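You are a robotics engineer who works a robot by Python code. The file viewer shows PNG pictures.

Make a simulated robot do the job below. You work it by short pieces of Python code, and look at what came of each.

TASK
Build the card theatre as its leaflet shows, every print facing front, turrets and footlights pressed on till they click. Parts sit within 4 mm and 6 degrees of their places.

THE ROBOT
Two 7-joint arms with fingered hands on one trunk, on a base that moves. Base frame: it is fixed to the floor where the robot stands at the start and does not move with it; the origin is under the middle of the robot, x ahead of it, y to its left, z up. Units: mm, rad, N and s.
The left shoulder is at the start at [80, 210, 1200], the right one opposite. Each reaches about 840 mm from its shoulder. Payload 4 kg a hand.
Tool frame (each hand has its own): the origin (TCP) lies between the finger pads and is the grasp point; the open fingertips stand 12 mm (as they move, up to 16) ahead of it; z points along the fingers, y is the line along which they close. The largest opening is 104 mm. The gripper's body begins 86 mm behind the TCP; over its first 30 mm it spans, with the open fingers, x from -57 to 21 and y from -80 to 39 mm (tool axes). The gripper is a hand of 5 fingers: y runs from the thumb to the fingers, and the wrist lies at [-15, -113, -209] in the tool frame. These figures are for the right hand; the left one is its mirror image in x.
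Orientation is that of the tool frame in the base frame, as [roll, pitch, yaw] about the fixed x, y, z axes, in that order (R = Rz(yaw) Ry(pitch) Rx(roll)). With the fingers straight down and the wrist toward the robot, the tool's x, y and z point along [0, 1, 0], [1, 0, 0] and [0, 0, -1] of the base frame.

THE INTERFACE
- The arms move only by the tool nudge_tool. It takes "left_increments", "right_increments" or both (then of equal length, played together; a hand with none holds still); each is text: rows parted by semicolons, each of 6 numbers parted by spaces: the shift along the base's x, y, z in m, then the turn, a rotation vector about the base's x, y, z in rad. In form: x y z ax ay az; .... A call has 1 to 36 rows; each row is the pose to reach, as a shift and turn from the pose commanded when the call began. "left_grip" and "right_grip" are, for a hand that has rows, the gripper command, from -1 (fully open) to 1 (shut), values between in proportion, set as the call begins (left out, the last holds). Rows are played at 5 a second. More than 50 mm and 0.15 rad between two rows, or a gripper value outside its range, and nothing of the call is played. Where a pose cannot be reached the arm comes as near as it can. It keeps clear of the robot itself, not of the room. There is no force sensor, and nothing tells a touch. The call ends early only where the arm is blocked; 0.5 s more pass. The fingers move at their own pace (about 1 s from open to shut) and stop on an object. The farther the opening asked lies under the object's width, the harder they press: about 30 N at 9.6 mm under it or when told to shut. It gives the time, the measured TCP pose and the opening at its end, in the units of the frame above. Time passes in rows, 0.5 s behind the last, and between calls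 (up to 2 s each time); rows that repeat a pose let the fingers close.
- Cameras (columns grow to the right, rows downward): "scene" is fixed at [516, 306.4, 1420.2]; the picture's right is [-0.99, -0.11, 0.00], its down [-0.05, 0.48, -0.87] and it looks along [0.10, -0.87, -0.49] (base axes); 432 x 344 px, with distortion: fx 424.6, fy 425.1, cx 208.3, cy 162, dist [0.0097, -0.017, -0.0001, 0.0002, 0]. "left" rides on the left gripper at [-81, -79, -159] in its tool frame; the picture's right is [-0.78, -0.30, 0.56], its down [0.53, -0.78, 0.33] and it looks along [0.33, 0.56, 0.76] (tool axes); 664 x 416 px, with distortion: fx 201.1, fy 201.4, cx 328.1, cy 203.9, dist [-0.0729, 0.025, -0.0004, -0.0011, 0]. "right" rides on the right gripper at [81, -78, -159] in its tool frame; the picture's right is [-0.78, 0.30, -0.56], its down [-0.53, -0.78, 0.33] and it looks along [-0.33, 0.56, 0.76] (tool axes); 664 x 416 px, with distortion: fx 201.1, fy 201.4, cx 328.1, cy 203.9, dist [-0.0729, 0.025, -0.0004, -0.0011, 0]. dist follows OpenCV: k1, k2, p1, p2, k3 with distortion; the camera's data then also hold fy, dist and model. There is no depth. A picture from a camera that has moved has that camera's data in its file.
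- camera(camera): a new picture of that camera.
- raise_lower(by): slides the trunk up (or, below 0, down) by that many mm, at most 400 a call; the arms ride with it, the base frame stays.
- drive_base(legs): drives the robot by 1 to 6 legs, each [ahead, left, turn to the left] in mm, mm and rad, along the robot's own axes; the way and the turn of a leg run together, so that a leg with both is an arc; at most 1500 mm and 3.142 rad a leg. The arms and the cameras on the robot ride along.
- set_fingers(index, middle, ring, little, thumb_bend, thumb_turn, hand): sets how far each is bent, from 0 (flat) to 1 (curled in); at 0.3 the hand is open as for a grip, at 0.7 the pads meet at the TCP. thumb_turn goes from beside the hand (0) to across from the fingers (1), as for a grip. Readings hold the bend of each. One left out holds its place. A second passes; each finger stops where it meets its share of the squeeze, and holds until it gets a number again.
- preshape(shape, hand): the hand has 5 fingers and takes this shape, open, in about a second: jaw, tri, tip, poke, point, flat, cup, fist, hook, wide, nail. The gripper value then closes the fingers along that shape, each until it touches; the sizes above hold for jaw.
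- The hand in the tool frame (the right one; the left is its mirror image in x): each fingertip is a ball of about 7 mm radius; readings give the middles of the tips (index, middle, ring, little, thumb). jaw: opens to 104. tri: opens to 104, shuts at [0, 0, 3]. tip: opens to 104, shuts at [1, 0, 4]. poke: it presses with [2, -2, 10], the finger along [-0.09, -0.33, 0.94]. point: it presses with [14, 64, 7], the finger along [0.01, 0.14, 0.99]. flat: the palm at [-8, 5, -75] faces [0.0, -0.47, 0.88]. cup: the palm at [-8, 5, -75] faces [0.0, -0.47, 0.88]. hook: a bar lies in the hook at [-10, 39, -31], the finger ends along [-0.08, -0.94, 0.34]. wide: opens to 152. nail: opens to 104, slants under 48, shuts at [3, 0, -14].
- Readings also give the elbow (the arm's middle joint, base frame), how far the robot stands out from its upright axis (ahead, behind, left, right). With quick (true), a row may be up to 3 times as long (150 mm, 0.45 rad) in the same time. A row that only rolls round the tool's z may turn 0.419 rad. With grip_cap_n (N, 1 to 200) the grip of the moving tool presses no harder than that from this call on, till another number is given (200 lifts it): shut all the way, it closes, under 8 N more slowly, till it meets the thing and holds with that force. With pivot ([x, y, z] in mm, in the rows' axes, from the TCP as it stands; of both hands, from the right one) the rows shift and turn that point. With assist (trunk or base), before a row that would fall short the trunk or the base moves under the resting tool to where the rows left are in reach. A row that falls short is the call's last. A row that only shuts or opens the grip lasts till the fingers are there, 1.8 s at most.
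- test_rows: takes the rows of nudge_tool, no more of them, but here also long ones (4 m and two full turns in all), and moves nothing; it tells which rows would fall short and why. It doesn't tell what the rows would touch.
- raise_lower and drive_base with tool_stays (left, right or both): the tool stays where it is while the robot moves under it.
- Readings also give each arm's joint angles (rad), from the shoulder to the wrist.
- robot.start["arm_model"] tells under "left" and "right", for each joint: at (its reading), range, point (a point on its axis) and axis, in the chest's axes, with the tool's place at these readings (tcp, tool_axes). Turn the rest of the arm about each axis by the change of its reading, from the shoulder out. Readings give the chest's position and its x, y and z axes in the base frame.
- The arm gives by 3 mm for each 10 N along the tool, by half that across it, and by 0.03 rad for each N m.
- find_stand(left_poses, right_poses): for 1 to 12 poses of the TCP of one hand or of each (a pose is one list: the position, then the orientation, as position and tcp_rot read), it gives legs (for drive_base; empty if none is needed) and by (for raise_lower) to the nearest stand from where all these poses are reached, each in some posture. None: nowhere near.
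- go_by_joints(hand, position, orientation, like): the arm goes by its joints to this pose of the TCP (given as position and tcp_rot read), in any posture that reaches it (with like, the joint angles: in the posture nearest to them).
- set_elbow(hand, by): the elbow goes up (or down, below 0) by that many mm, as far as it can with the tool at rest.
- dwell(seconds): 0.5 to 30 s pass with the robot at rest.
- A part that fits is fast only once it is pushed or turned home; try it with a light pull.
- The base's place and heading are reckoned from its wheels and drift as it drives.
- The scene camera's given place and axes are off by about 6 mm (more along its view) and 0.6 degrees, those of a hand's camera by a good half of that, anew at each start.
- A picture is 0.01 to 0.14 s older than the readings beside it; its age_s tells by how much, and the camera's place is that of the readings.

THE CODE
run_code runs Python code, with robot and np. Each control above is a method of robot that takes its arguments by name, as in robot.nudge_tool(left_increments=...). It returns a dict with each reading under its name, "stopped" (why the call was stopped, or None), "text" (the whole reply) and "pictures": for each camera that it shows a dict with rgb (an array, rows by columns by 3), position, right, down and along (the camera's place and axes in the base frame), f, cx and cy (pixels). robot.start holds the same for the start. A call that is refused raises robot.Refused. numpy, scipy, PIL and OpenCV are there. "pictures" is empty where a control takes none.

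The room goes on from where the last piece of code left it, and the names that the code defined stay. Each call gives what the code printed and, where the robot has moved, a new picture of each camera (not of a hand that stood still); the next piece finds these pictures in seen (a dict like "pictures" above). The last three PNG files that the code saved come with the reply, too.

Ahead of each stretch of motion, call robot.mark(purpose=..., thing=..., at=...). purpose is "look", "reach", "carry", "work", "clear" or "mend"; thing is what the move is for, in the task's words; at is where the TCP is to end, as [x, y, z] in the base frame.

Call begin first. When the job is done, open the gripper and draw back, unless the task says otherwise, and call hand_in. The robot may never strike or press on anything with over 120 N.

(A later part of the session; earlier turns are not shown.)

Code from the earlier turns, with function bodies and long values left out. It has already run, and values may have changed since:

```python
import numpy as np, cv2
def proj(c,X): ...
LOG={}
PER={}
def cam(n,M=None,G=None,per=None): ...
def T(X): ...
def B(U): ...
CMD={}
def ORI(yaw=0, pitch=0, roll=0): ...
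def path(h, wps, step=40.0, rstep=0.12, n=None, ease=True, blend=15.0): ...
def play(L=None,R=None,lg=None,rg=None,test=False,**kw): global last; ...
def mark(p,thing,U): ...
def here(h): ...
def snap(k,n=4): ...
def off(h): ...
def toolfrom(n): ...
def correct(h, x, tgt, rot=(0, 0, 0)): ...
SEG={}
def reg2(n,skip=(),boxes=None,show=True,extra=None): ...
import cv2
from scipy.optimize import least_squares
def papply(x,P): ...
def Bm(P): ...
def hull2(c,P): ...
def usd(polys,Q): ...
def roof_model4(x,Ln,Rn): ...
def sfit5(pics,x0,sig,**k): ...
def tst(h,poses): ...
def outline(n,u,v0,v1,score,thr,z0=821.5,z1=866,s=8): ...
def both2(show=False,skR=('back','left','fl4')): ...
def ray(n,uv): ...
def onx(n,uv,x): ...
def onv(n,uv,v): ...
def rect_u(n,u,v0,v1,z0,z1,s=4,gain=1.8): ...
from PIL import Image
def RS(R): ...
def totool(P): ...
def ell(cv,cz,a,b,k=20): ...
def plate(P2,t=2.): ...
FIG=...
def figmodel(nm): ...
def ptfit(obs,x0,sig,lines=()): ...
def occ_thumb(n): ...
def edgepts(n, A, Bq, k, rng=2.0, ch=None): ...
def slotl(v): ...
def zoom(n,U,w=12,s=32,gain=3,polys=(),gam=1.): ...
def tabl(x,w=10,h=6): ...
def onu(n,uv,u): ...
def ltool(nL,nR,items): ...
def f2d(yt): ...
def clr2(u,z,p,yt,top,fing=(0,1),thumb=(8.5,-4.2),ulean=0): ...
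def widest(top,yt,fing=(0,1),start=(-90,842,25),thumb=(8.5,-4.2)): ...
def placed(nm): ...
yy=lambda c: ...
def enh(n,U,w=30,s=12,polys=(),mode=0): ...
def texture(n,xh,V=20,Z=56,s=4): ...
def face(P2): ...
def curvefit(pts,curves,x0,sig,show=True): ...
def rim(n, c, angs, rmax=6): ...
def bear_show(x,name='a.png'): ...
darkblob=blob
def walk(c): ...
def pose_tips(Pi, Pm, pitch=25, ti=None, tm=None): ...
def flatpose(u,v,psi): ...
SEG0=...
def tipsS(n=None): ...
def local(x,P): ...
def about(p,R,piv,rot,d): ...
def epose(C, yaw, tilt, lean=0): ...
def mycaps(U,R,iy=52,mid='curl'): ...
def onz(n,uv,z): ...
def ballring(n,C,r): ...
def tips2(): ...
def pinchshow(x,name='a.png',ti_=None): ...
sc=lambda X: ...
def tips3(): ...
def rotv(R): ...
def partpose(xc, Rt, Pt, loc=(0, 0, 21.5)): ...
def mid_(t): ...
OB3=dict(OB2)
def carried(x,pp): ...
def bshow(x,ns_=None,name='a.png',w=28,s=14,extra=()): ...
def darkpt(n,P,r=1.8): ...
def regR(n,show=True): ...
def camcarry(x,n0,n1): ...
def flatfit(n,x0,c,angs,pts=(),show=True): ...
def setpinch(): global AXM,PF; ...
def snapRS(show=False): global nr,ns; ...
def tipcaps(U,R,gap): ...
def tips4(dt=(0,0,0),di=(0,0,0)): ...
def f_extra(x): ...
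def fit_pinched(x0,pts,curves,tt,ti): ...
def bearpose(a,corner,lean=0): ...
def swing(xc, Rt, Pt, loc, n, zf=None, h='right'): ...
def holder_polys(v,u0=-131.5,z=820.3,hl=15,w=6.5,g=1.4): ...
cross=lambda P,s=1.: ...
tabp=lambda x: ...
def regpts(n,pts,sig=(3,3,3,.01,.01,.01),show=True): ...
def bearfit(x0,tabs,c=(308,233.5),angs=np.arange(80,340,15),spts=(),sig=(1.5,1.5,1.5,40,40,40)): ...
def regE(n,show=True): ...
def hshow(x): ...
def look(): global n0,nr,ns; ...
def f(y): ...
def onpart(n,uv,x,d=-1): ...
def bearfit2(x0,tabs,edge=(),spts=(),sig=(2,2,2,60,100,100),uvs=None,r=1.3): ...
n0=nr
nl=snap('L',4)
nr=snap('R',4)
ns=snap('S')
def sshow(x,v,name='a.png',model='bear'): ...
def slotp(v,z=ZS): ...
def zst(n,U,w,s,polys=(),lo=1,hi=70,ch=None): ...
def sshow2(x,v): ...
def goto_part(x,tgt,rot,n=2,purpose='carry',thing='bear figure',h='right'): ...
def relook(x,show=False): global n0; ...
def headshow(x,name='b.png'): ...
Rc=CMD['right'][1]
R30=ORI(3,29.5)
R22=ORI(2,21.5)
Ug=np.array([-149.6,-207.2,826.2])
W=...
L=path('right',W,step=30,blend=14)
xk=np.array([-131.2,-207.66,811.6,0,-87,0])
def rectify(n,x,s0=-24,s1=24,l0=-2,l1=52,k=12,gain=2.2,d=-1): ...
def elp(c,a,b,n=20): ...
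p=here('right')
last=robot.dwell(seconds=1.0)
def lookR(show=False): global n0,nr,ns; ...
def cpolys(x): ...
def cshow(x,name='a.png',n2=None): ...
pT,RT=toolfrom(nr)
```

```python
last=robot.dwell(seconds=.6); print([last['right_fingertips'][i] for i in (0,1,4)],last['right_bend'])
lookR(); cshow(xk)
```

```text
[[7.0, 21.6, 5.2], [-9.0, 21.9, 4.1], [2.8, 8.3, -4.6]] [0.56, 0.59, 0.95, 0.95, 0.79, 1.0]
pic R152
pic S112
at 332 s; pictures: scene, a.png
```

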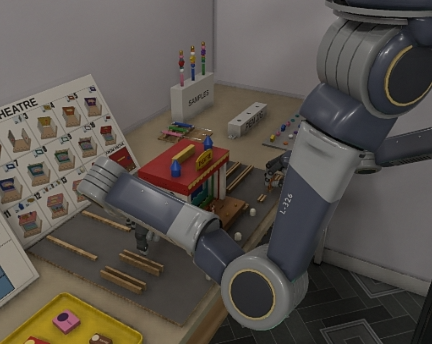

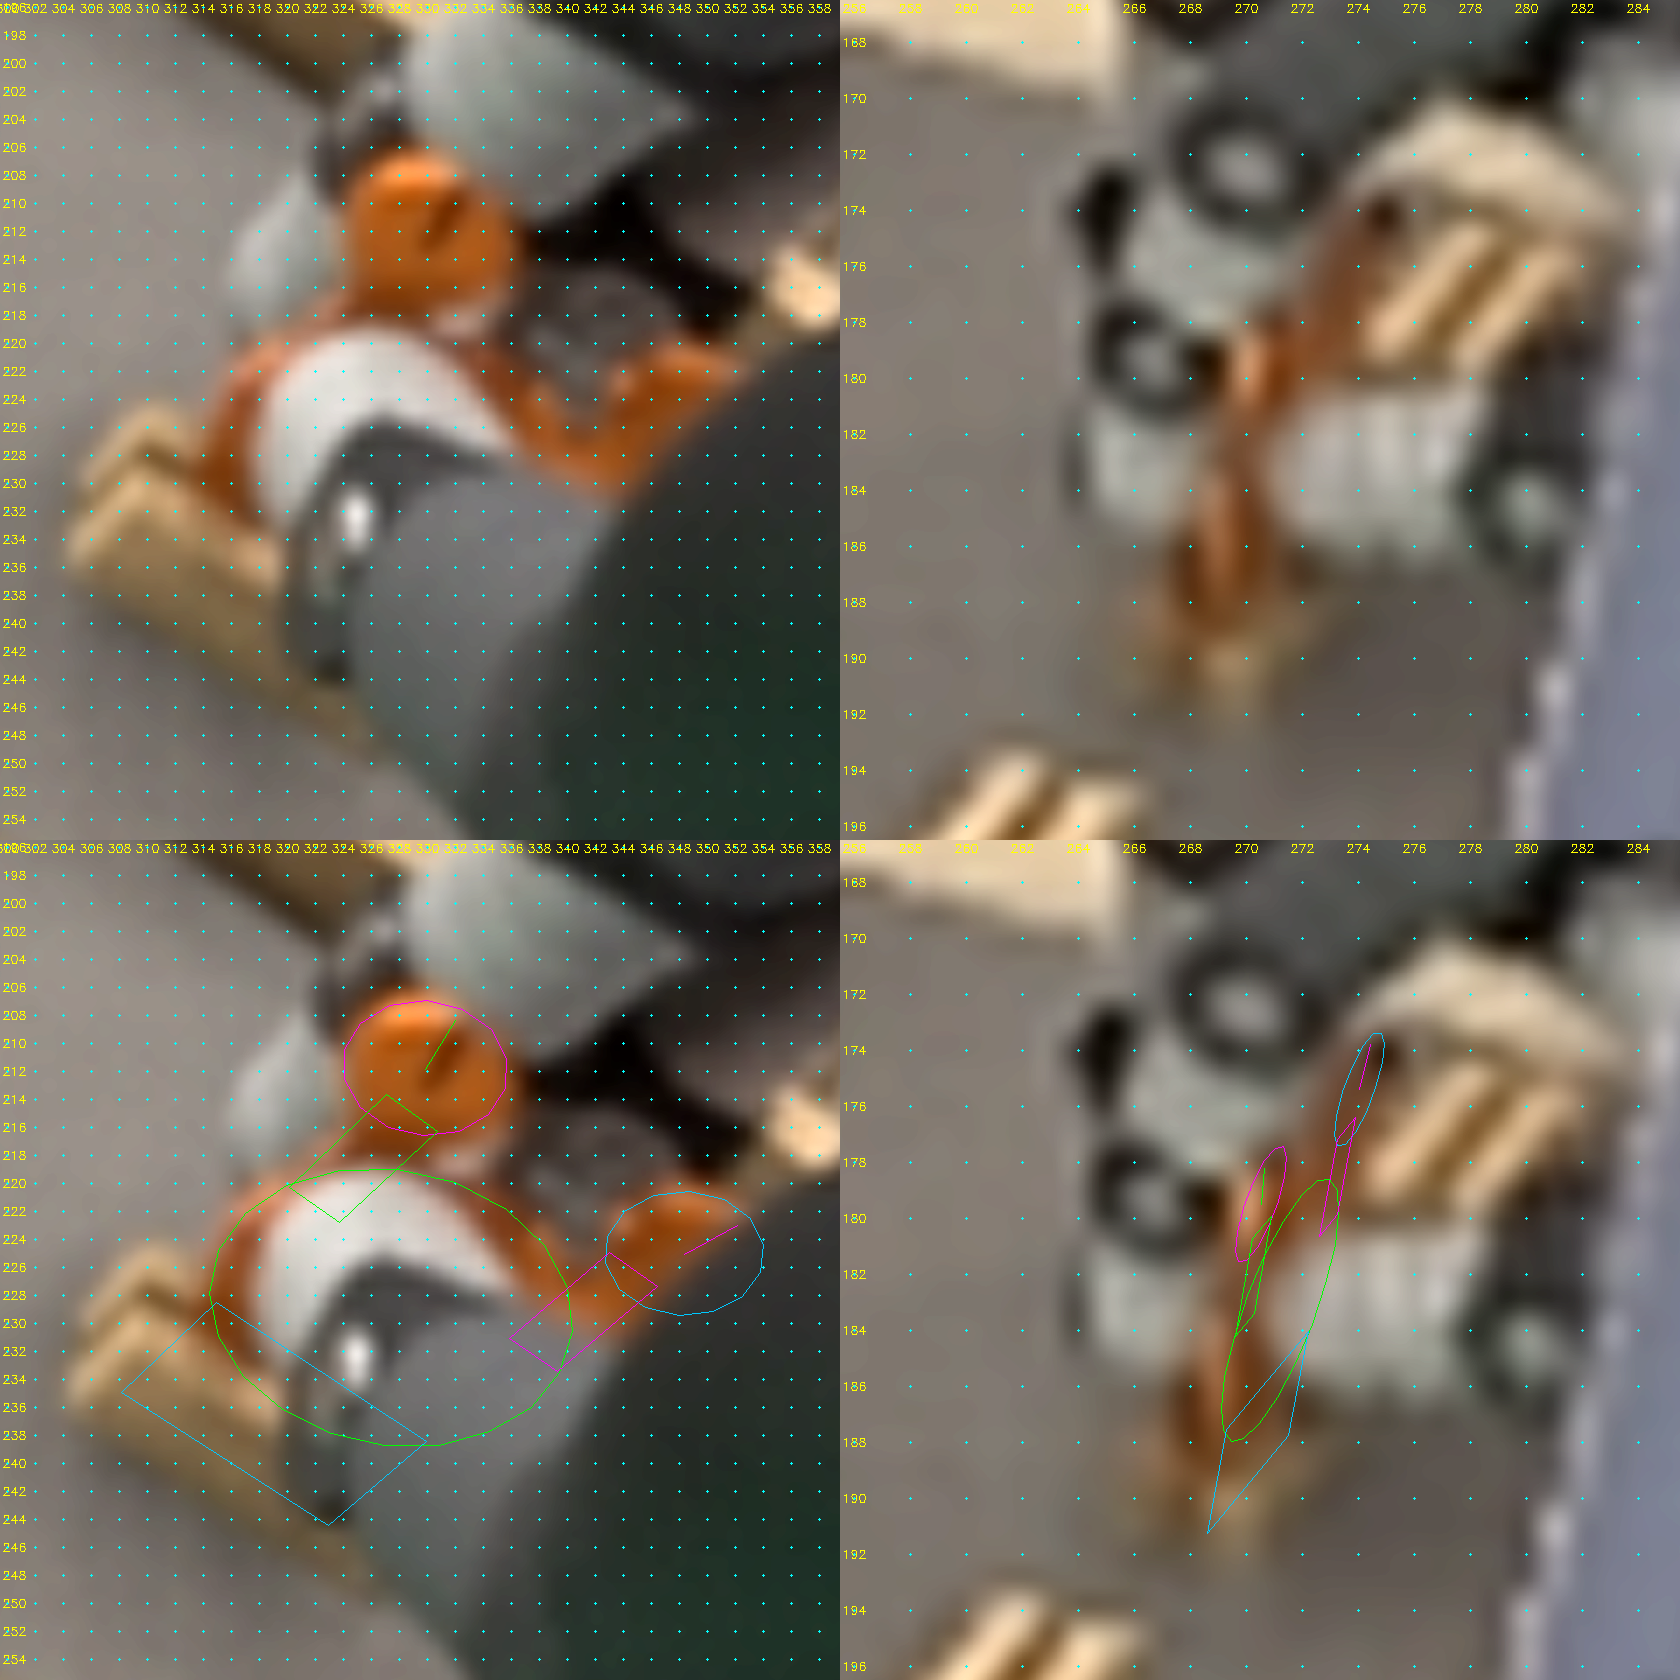

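```python
p=here('right')
mark('carry','crab figure',p+[1,0,24])
play(R=[(B(p+np.array(q,float)),R30) for q in [(1.8,0,0),(2,0,.8),(1.8,0,4),(1.4,0,9),(1,0,16),(1,0,24)]])
print([last['right_fingertips'][i] for i in (0,1,4)],last['right_bend'])
lookR(); xq=camcarry(xk,n0,nr); print(xq); cshow(xq)
```

```text
t 333.4 chest z 1289.7
right at [-146.55 -205.73  852.1 ] off [0.25 1.07 2.2 ] rot off [-4.06  1.07 -1.38] gap 1.1 q [-0.05 -0.81  0.09  1.9  -0.89  0.1   0.92] elb [-626. -220. 1096.]
[[7.0, 21.6, 5.2], [-9.0, 21.9, 4.1], [2.8, 8.3, -4.6]] [0.57, 0.58, 0.95, 0.95, 0.77, 1.0]
pic R153
pic S113
[-128.63 -206.72  836.23   -0.23  -87.7     0.36]
at 333 s; pictures: scene, right, a.png
```

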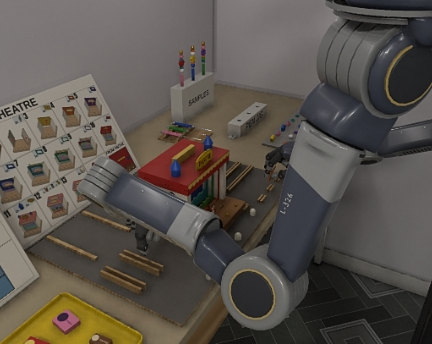

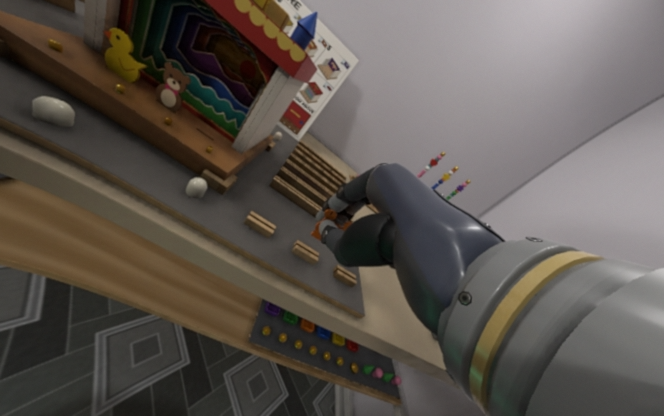

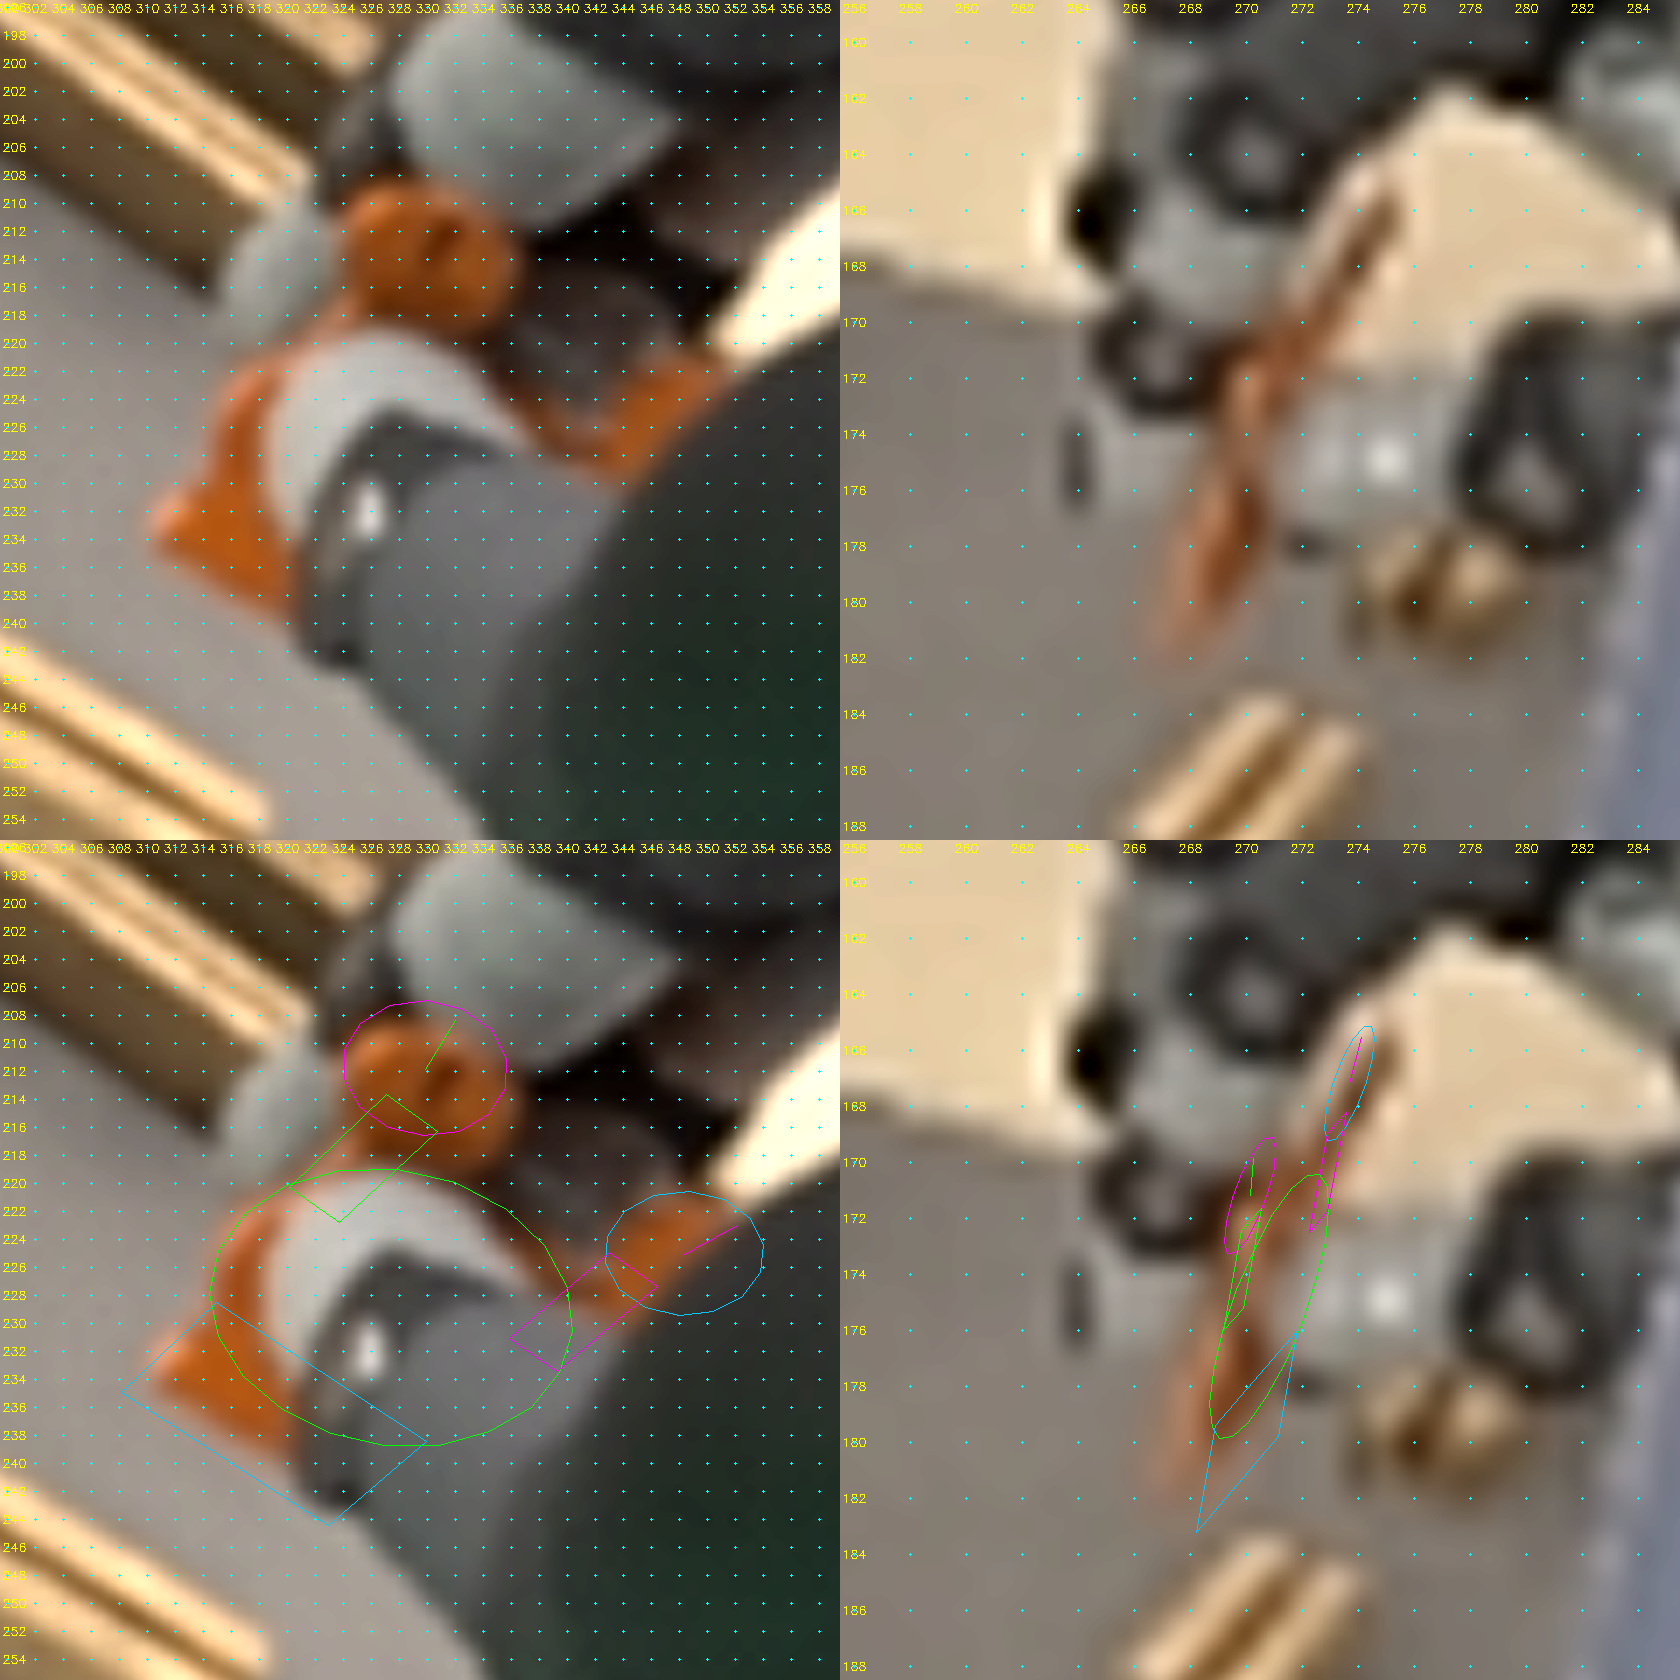

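```python
CL=[face(FIG['crab'][1]),face(FIG['crab'][2])]
def crabfit(x0,pts,edge=(),outl=(),sig=(2,2,2,60,100,100),tips=True):
    x0=np.array(x0,float); sig=np.array(sig,float); tt,ti=tips4((1.5,2,-.8),(1.5,2,-.8))
    def f(x):
        r=[(proj(cam(n),B(papply(x,P)))-np.array(uv))/np.array(s) for n,P,uv,s in pts]
        for n,Pa,Pb,uv in edge:
            a,b=proj(cam(n),B(papply(x,Pa))),proj(cam(n),B(papply(x,Pb))); e=(b-a)/np.linalg.norm(b-a); r.append([((uv[0]-a[0])*e[1]-(uv[1]-a[1])*e[0])/.3])
        for n,k,uv in outl: r.append(usd([hull2(cam(n),papply(x,plate(FIG['crab'][k])))],np.array(uv,float))/.4)
        if tips: L=local(x,[tt,ti]); r.append([(L[0,0]+L[1,0])/2.])
        return np.concatenate(r+[(x-x0)/sig])
    s=least_squares(f,x0,x_scale=sig,loss='soft_l1'); print('x',s.x.round(1),'sd',np.sqrt(np.diag(np.linalg.inv(s.jac.T@s.jac))).round(1),'\nres',s.fun.round(1)); return s.x
print(darkblob(nr,np.array([331,213.]),1.5),darkblob('R142',proj(cam('R142'),B(papply(xk,(-1,12.5,40.7)))),1.5),proj(cam('R142'),B(papply(xk,(-1,12.5,40.7)))))
xq=crabfit(xq,[(nr,(-1,12.5,40.7),(331,213),.3),(nr,(-1,10,0),(310,234),.4),(ns,(0,10,0),(267.6,182.2),(.4,.7)),(ns,(0,-12,42),(274.9,166.6),(.4,.7))],edge=[(nr,(-1,10,0),(-1,-10,0),(319.5,239.5))],
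 outl=[(nr,1,[(323.6,212),(329,208.2),(336.8,214)]),(nr,2,[(344,224),(348,221)]),(nr,0,[(314.4,227),(317,221.3)])])
cshow(xq); pT,RT=toolfrom(nr); print(T(pT)-xq[:3],local(xq,tipsS()[[0,1,4]]).round(1))
```

```text
[331.04 212.74] [278.9  175.11] [278.89 175.12]
x [-127.1 -207.2  838.   -22.6 -234.4   52.9] sd [ 0.7  0.8  0.5 14.9 12.7 29.8] 
res [-0.2 -1.1 -1.4 -0.5 -0.   0.3  0.2 -0.9  0.1  1.5  0.4  1.9 -0.8  0.1  2.5  1.9  0.5  0.8 -0.2  0.9 -0.4 -1.5  0.5]
[-19.51   1.44  13.78] [[ 6.5  8.9 19.1]
 [ 6.5 -7.1 19.8]
 [-9.   4.6 24.7]]
at 333 s; pictures: a.png
```

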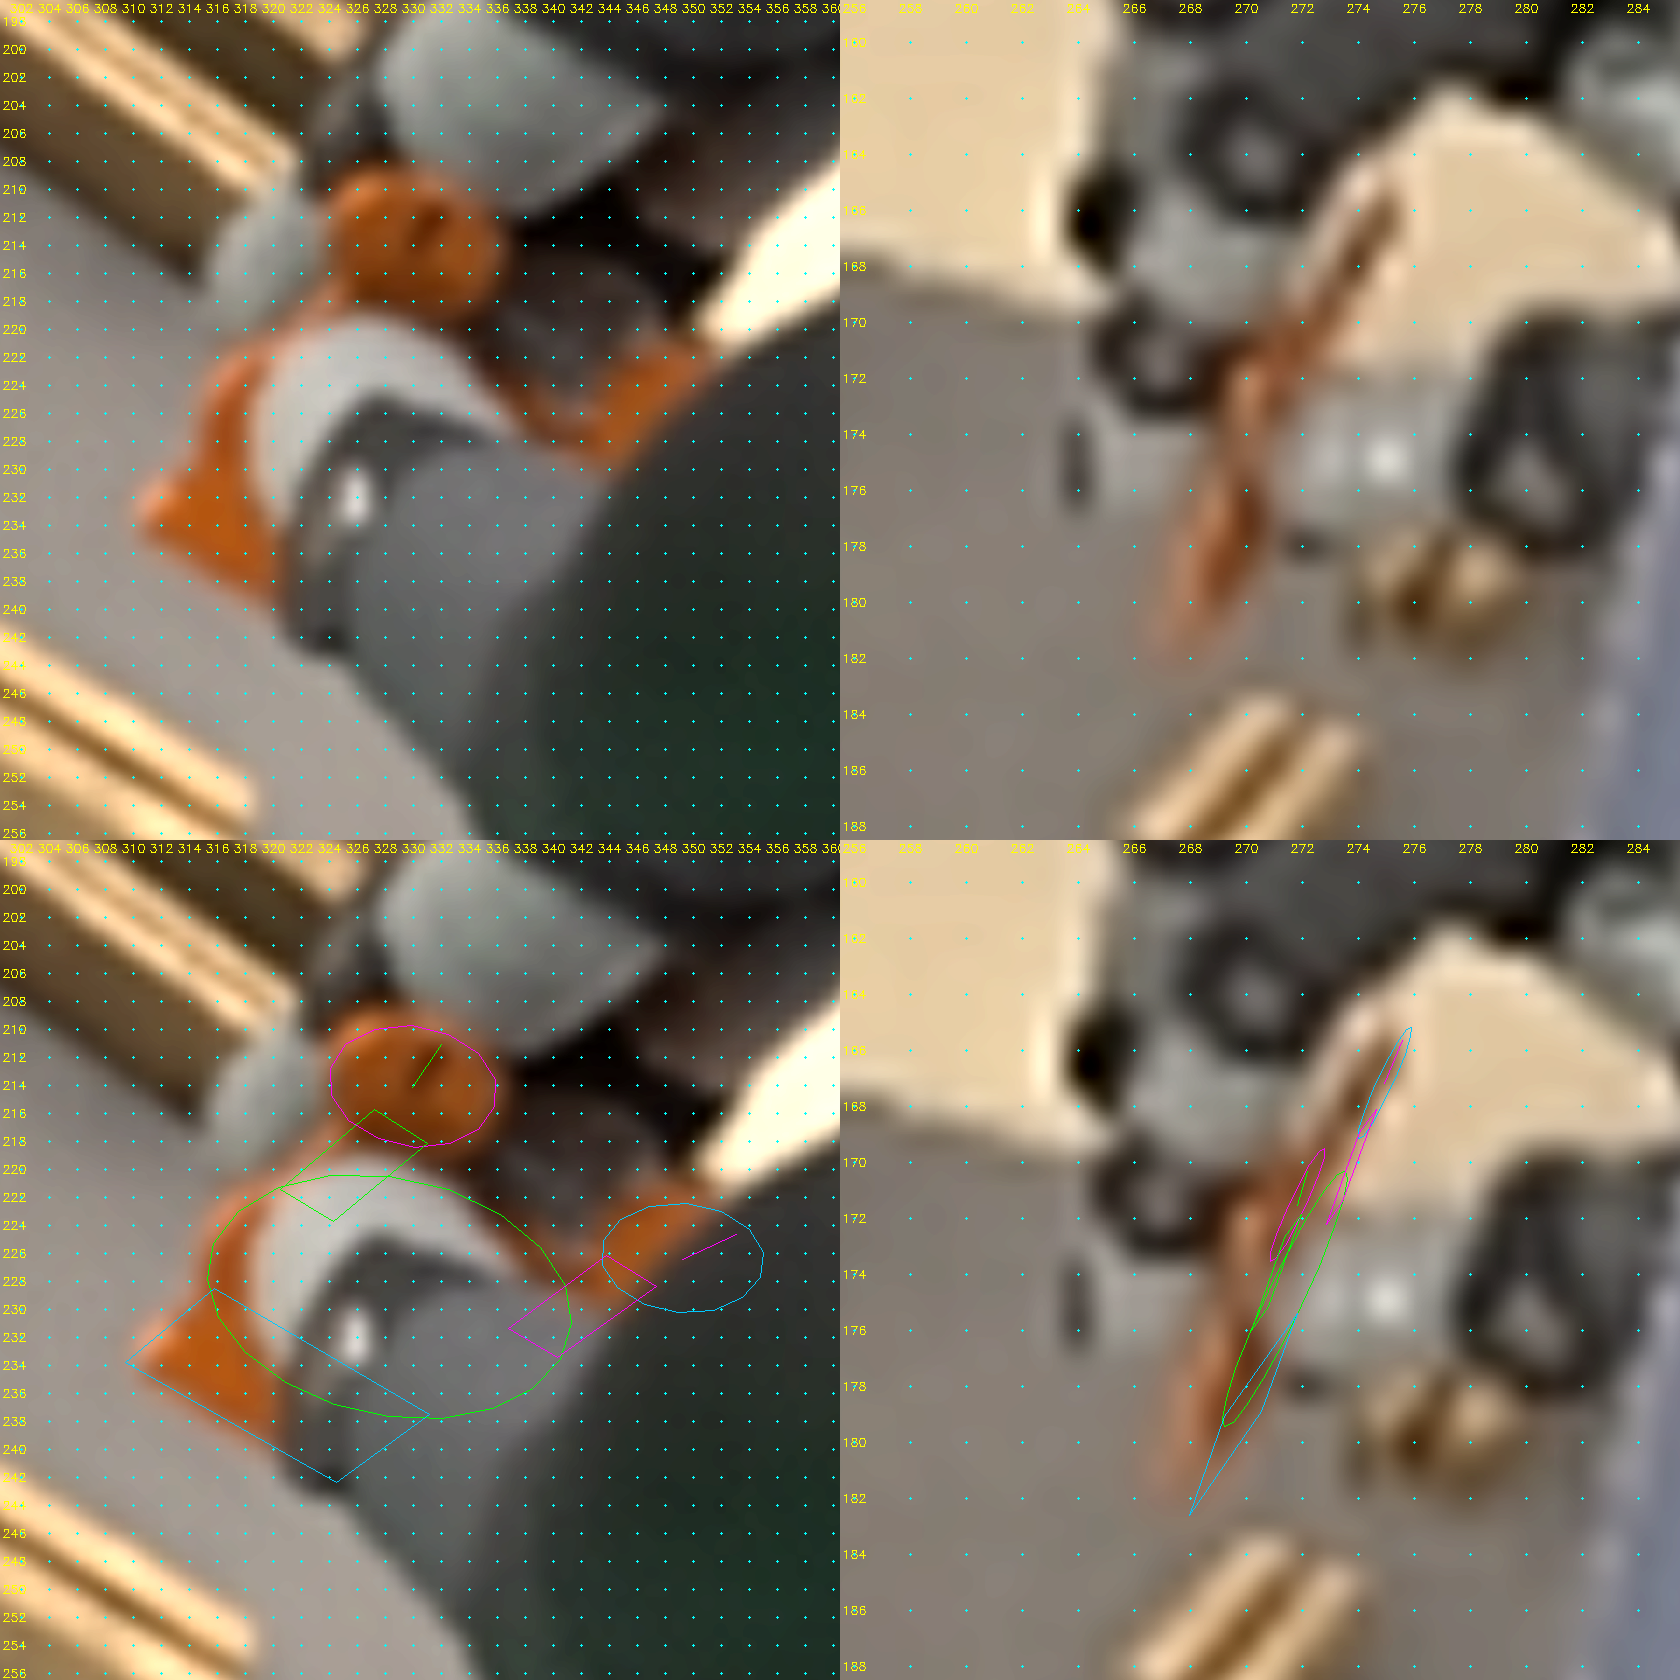

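```python
xq=crabfit(xq,[(nr,(-1,12.5,40.7),(331,212.8),.3),(nr,(-1,10,0),(310,234),.4),(ns,(0,10,0),(267.6,182.2),(.4,.7)),(ns,(0,-12,42),(274.9,166.6),(.4,.7)),(ns,(0,17,40),(270.1,172.2),(.3,.7)),(ns,(0,13.5,21),(268.8,178),(.3,1))],edge=[(nr,(-1,10,0),(-1,-10,0),(319.5,239.5))],
 outl=[(nr,1,[(323.6,212),(329,208.4),(336.5,214)]),(nr,2,[(344,224),(348,221.3)]),(nr,0,[(314.4,227),(317,221.3)])])
cshow(xq); pT,RT=toolfrom(nr); print(T(pT)-xq[:3],local(xq,tipsS()[[0,1,4]]).round(1))
pn,Rn=correct('right',xq,(-72.6,-46.5,837),(-50,-105,0)); M=RS(Rn); print(pn,'pitch',np.degrees(np.arcsin(M[2,1])),'yaw',np.degrees(np.arctan2(M[1,1],M[0,1])),'roll',np.degrees(np.arcsin(M[2,0])))
print(clr2(pn[0],pn[2]+1.5,np.degrees(np.arcsin(M[2,1])),22,800)); print(OB3['prosR'],OB3['prosT'],OB3['wallR'])
```

```text
x [-126.3 -207.9  837.4  -25.1 -237.    21.1] sd [ 0.6  0.6  0.4 13.8 12.9 25.3] 
res [-0.6 -0.5 -0.8 -0.6 -0.8  0.3 -0.1 -0.8  1.4 -0.5  0.6 -1.1  0.4  1.4 -0.1  1.4 -0.8  0.2  2.9  2.2 -0.4  0.4 -0.3 -0.3 -0.  -0.  -0.3]
[-20.37   2.1   14.38] [[ 5.6  9.6 19.9]
 [ 6.  -6.4 20.6]
 [-9.7  4.8 25.6]]
[-90.97 -44.56 852.  ] pitch 21.91990368456656 yaw 2.017804053704134 roll -1.045432216264039
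{'fig': np.float64(49.644286419748546), 'roof': np.float64(6.05591984467733), 'pros': np.float64(9.586124723538827), 'strip': np.float64(18.621531791612206), 'green': np.float64(25.083928628238247), 'floor': np.float64(16.809278890144128)}
([-49, -72, 833], [-47, -56, 950]) ([-49, -72, 922], [-47, 72, 950]) ([-60, -86.6, 833], [60, -72.5, 950])
at 333 s; pictures: a.png
```

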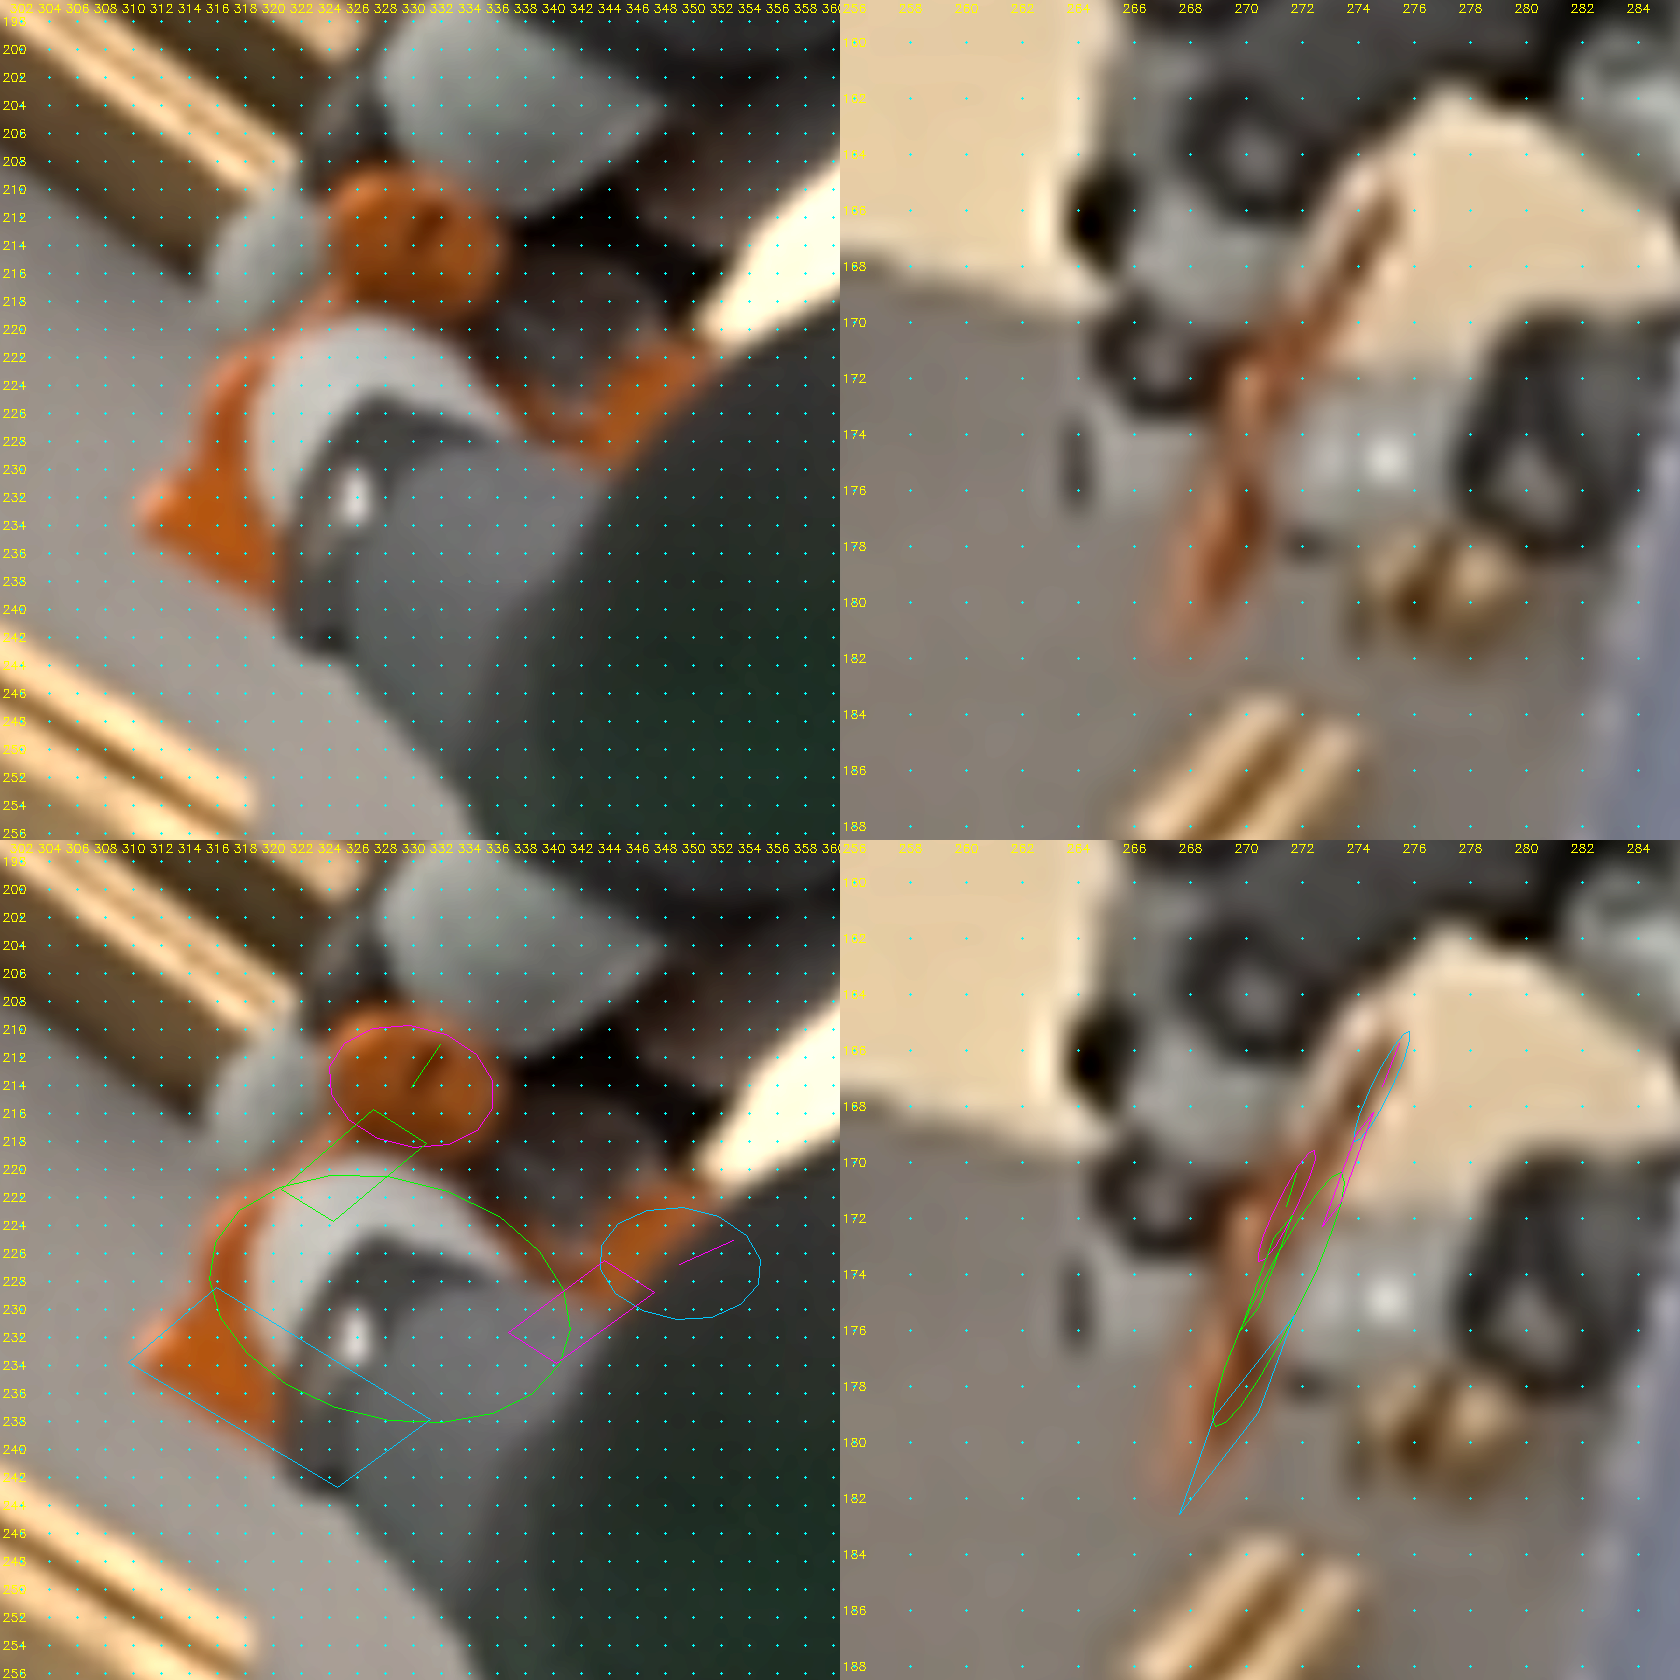

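```python
x0=np.array([-48,0,832.8,0,0,0.])
ims=[rectify(n,x0,s0=-96,s1=0,l0=-4,l1=112,k=6,gain=3.2) for n in ('R153','R145','R136')]
Image.fromarray(np.hstack(ims)).save('a.png')
ims=[rectify(n,x0,s0=-92,s1=92,l0=-4,l1=112,k=5,gain=3.2) for n in ('R153','R142')]
Image.fromarray(np.hstack(ims)).save('b.png')
```

```text
at 333 s; pictures: a.png, b.png
```

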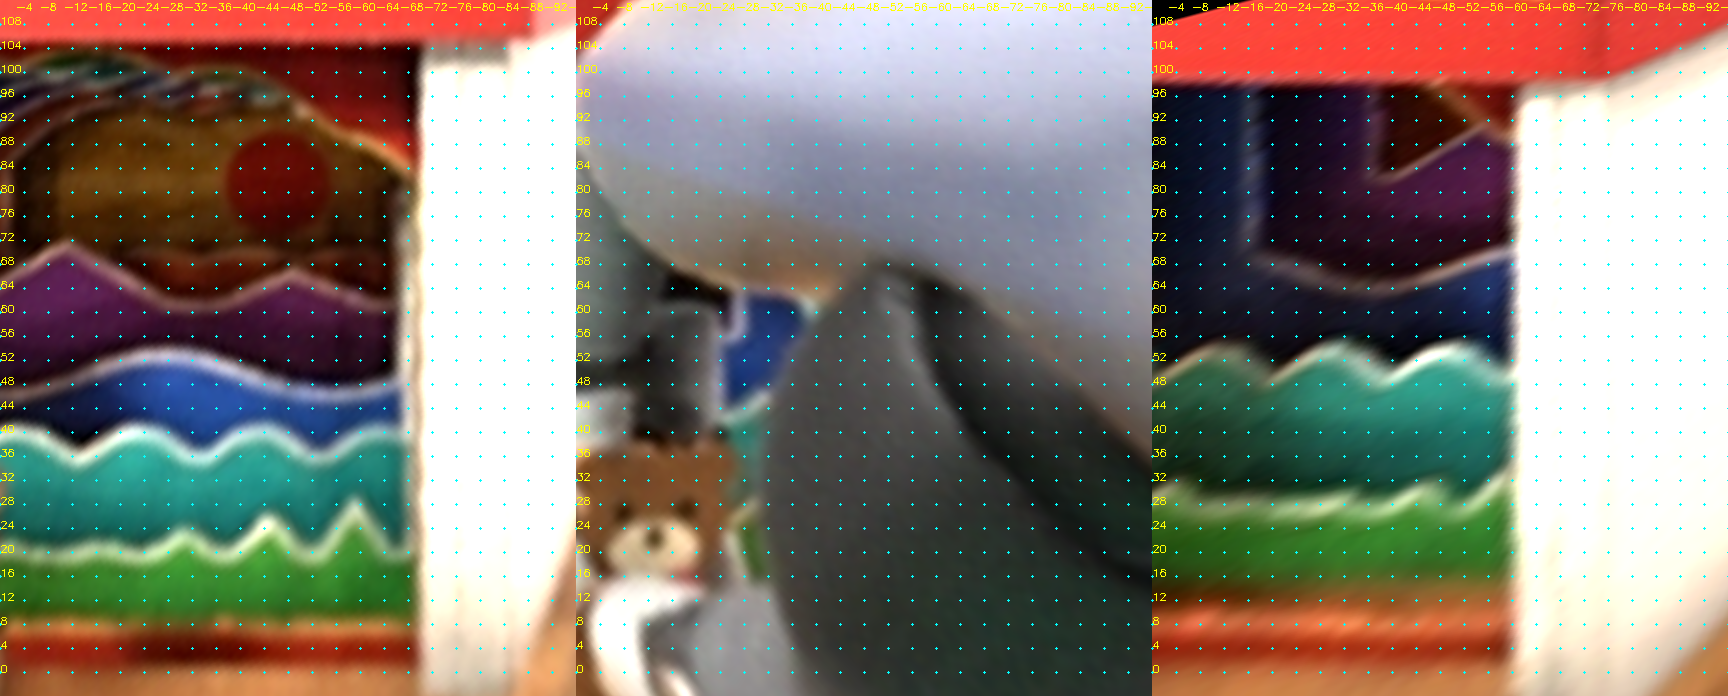

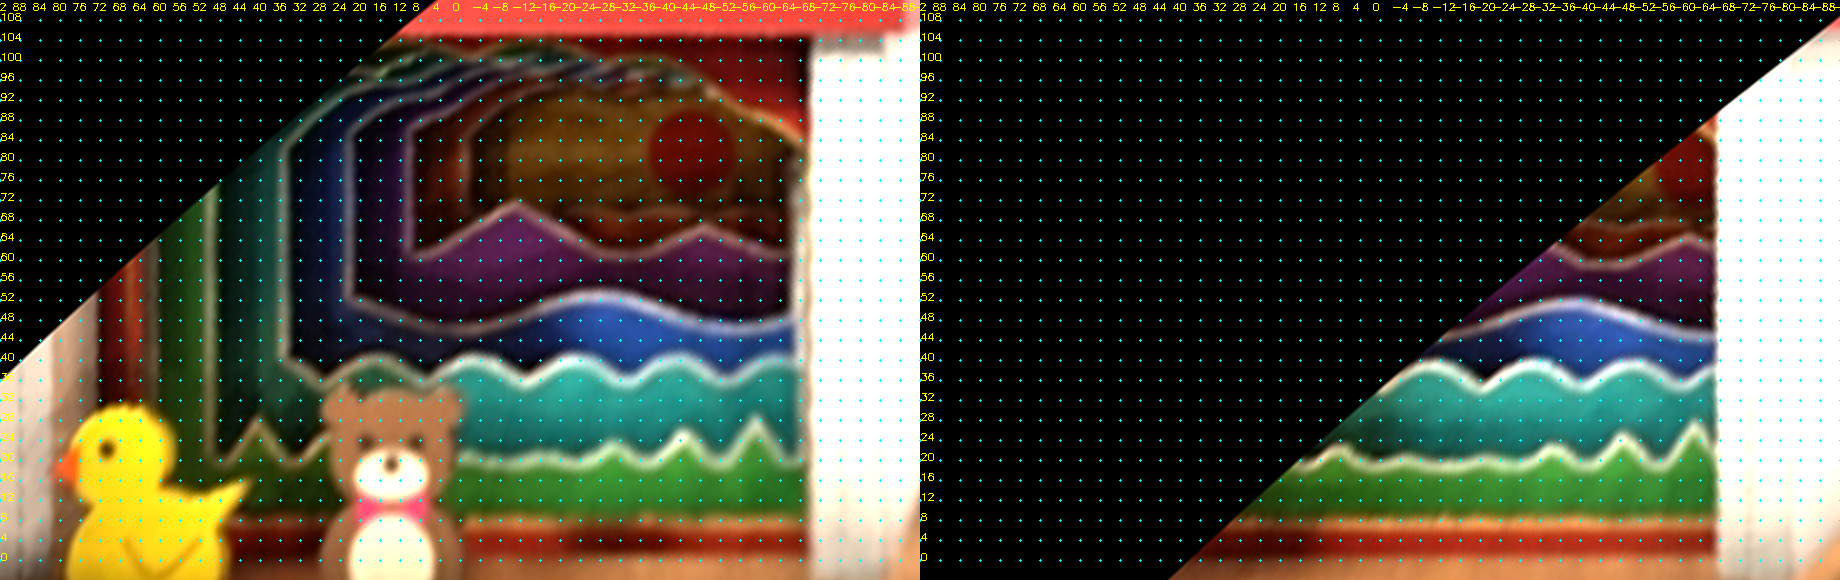

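```python
xq[4]=-225
pn,Rn=correct('right',xq,(-73.2,-46.3,837),(-50,-108,0)); M=RS(Rn); print(pn,'pitch',np.degrees(np.arcsin(M[2,1])))
pn=pn+off('right')-np.array([-1.5,1.8,1.4]); print(pn)
mark('carry','crab figure',pn)
W=[(np.array([-142,-170,858.]),ORI(3,27.5)),(np.array([-122,-70,858.]),Rn),(np.array([-108,pn[1],856.]),Rn),(pn,Rn)]
L=path('right',W,step=28,blend=14); print([T(q[0]).round(0).tolist() for q in L])
play(R=L)
for k in ('fs-1','fe-1-1','fe-11'): SEG0[k]=SEG.pop(k)
n0=nr; PER[nr]=PER[nr]; pl=PER[nl]; nl=snap('L',4); nr=snap('R',4); ns=snap('S'); PER[nl]=pl.copy(); PER[nr]=PER['R145'].copy()
reg2(nl,skip=('back','left','right','fl4'),show=True); reg2(nr,skip=('back','left','fl4'),show=True)
xs=camcarry(xq,n0,nr); print(xs,[last['right_fingertips'][i] for i in (0,1,4)])
sshow2(xs,-45.8); cshow(xs,'b.png',nl)
```

```text
[-91.83 -44.37 851.73] pitch 22.776374433497452
[-90.08 -45.1  852.53]
[[-145.0, -195.0, 853.0], [-142.0, -171.0, 858.0], [-137.0, -147.0, 858.0], [-132.0, -122.0, 858.0], [-128.0, -98.0, 858.0], [-123.0, -74.0, 858.0], [-112.0, -52.0, 857.0], [-99.0, -45.0, 854.0], [-90.0, -45.0, 853.0]]
t 335.6 chest z 1289.3
right at [-90.83 -44.91 853.4 ] off [-0.75  0.19  0.87] rot off [ 0.85 -0.97  5.89] gap 1.1 q [ 0.23 -0.49 -0.69  1.8  -1.08 -0.54  0.9 ] elb [-549. -186. 1034.]
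pic L131
pic R154
pic S114
L131 per [-0.11 -0.71 -0.4   1.97 -0.1  -0.77] fl1:2/0.8 fl2:2/0.1 fl3:2/0.5 peg1:2/0.2 peg2:2/0.1 peg3:2/0.2 peg4:2/0.1 front:8/0.4
R154 per [ 1.28  0.66  0.37 -0.7   2.21 -1.37] fl2:2/0.4 fl3:2/0.6 peg1:2/0.5 peg2:2/0.4 peg3:2/0.1 front:6/0.1
[ -73.06  -48.01  837.95  -48.15 -111.55    5.44] [[7.0, 21.6, 5.2], [-10.9, 21.8, 3.2], [2.8, 8.3, -4.6]]
at 336 s; pictures: scene, right, a.png, b.png
```

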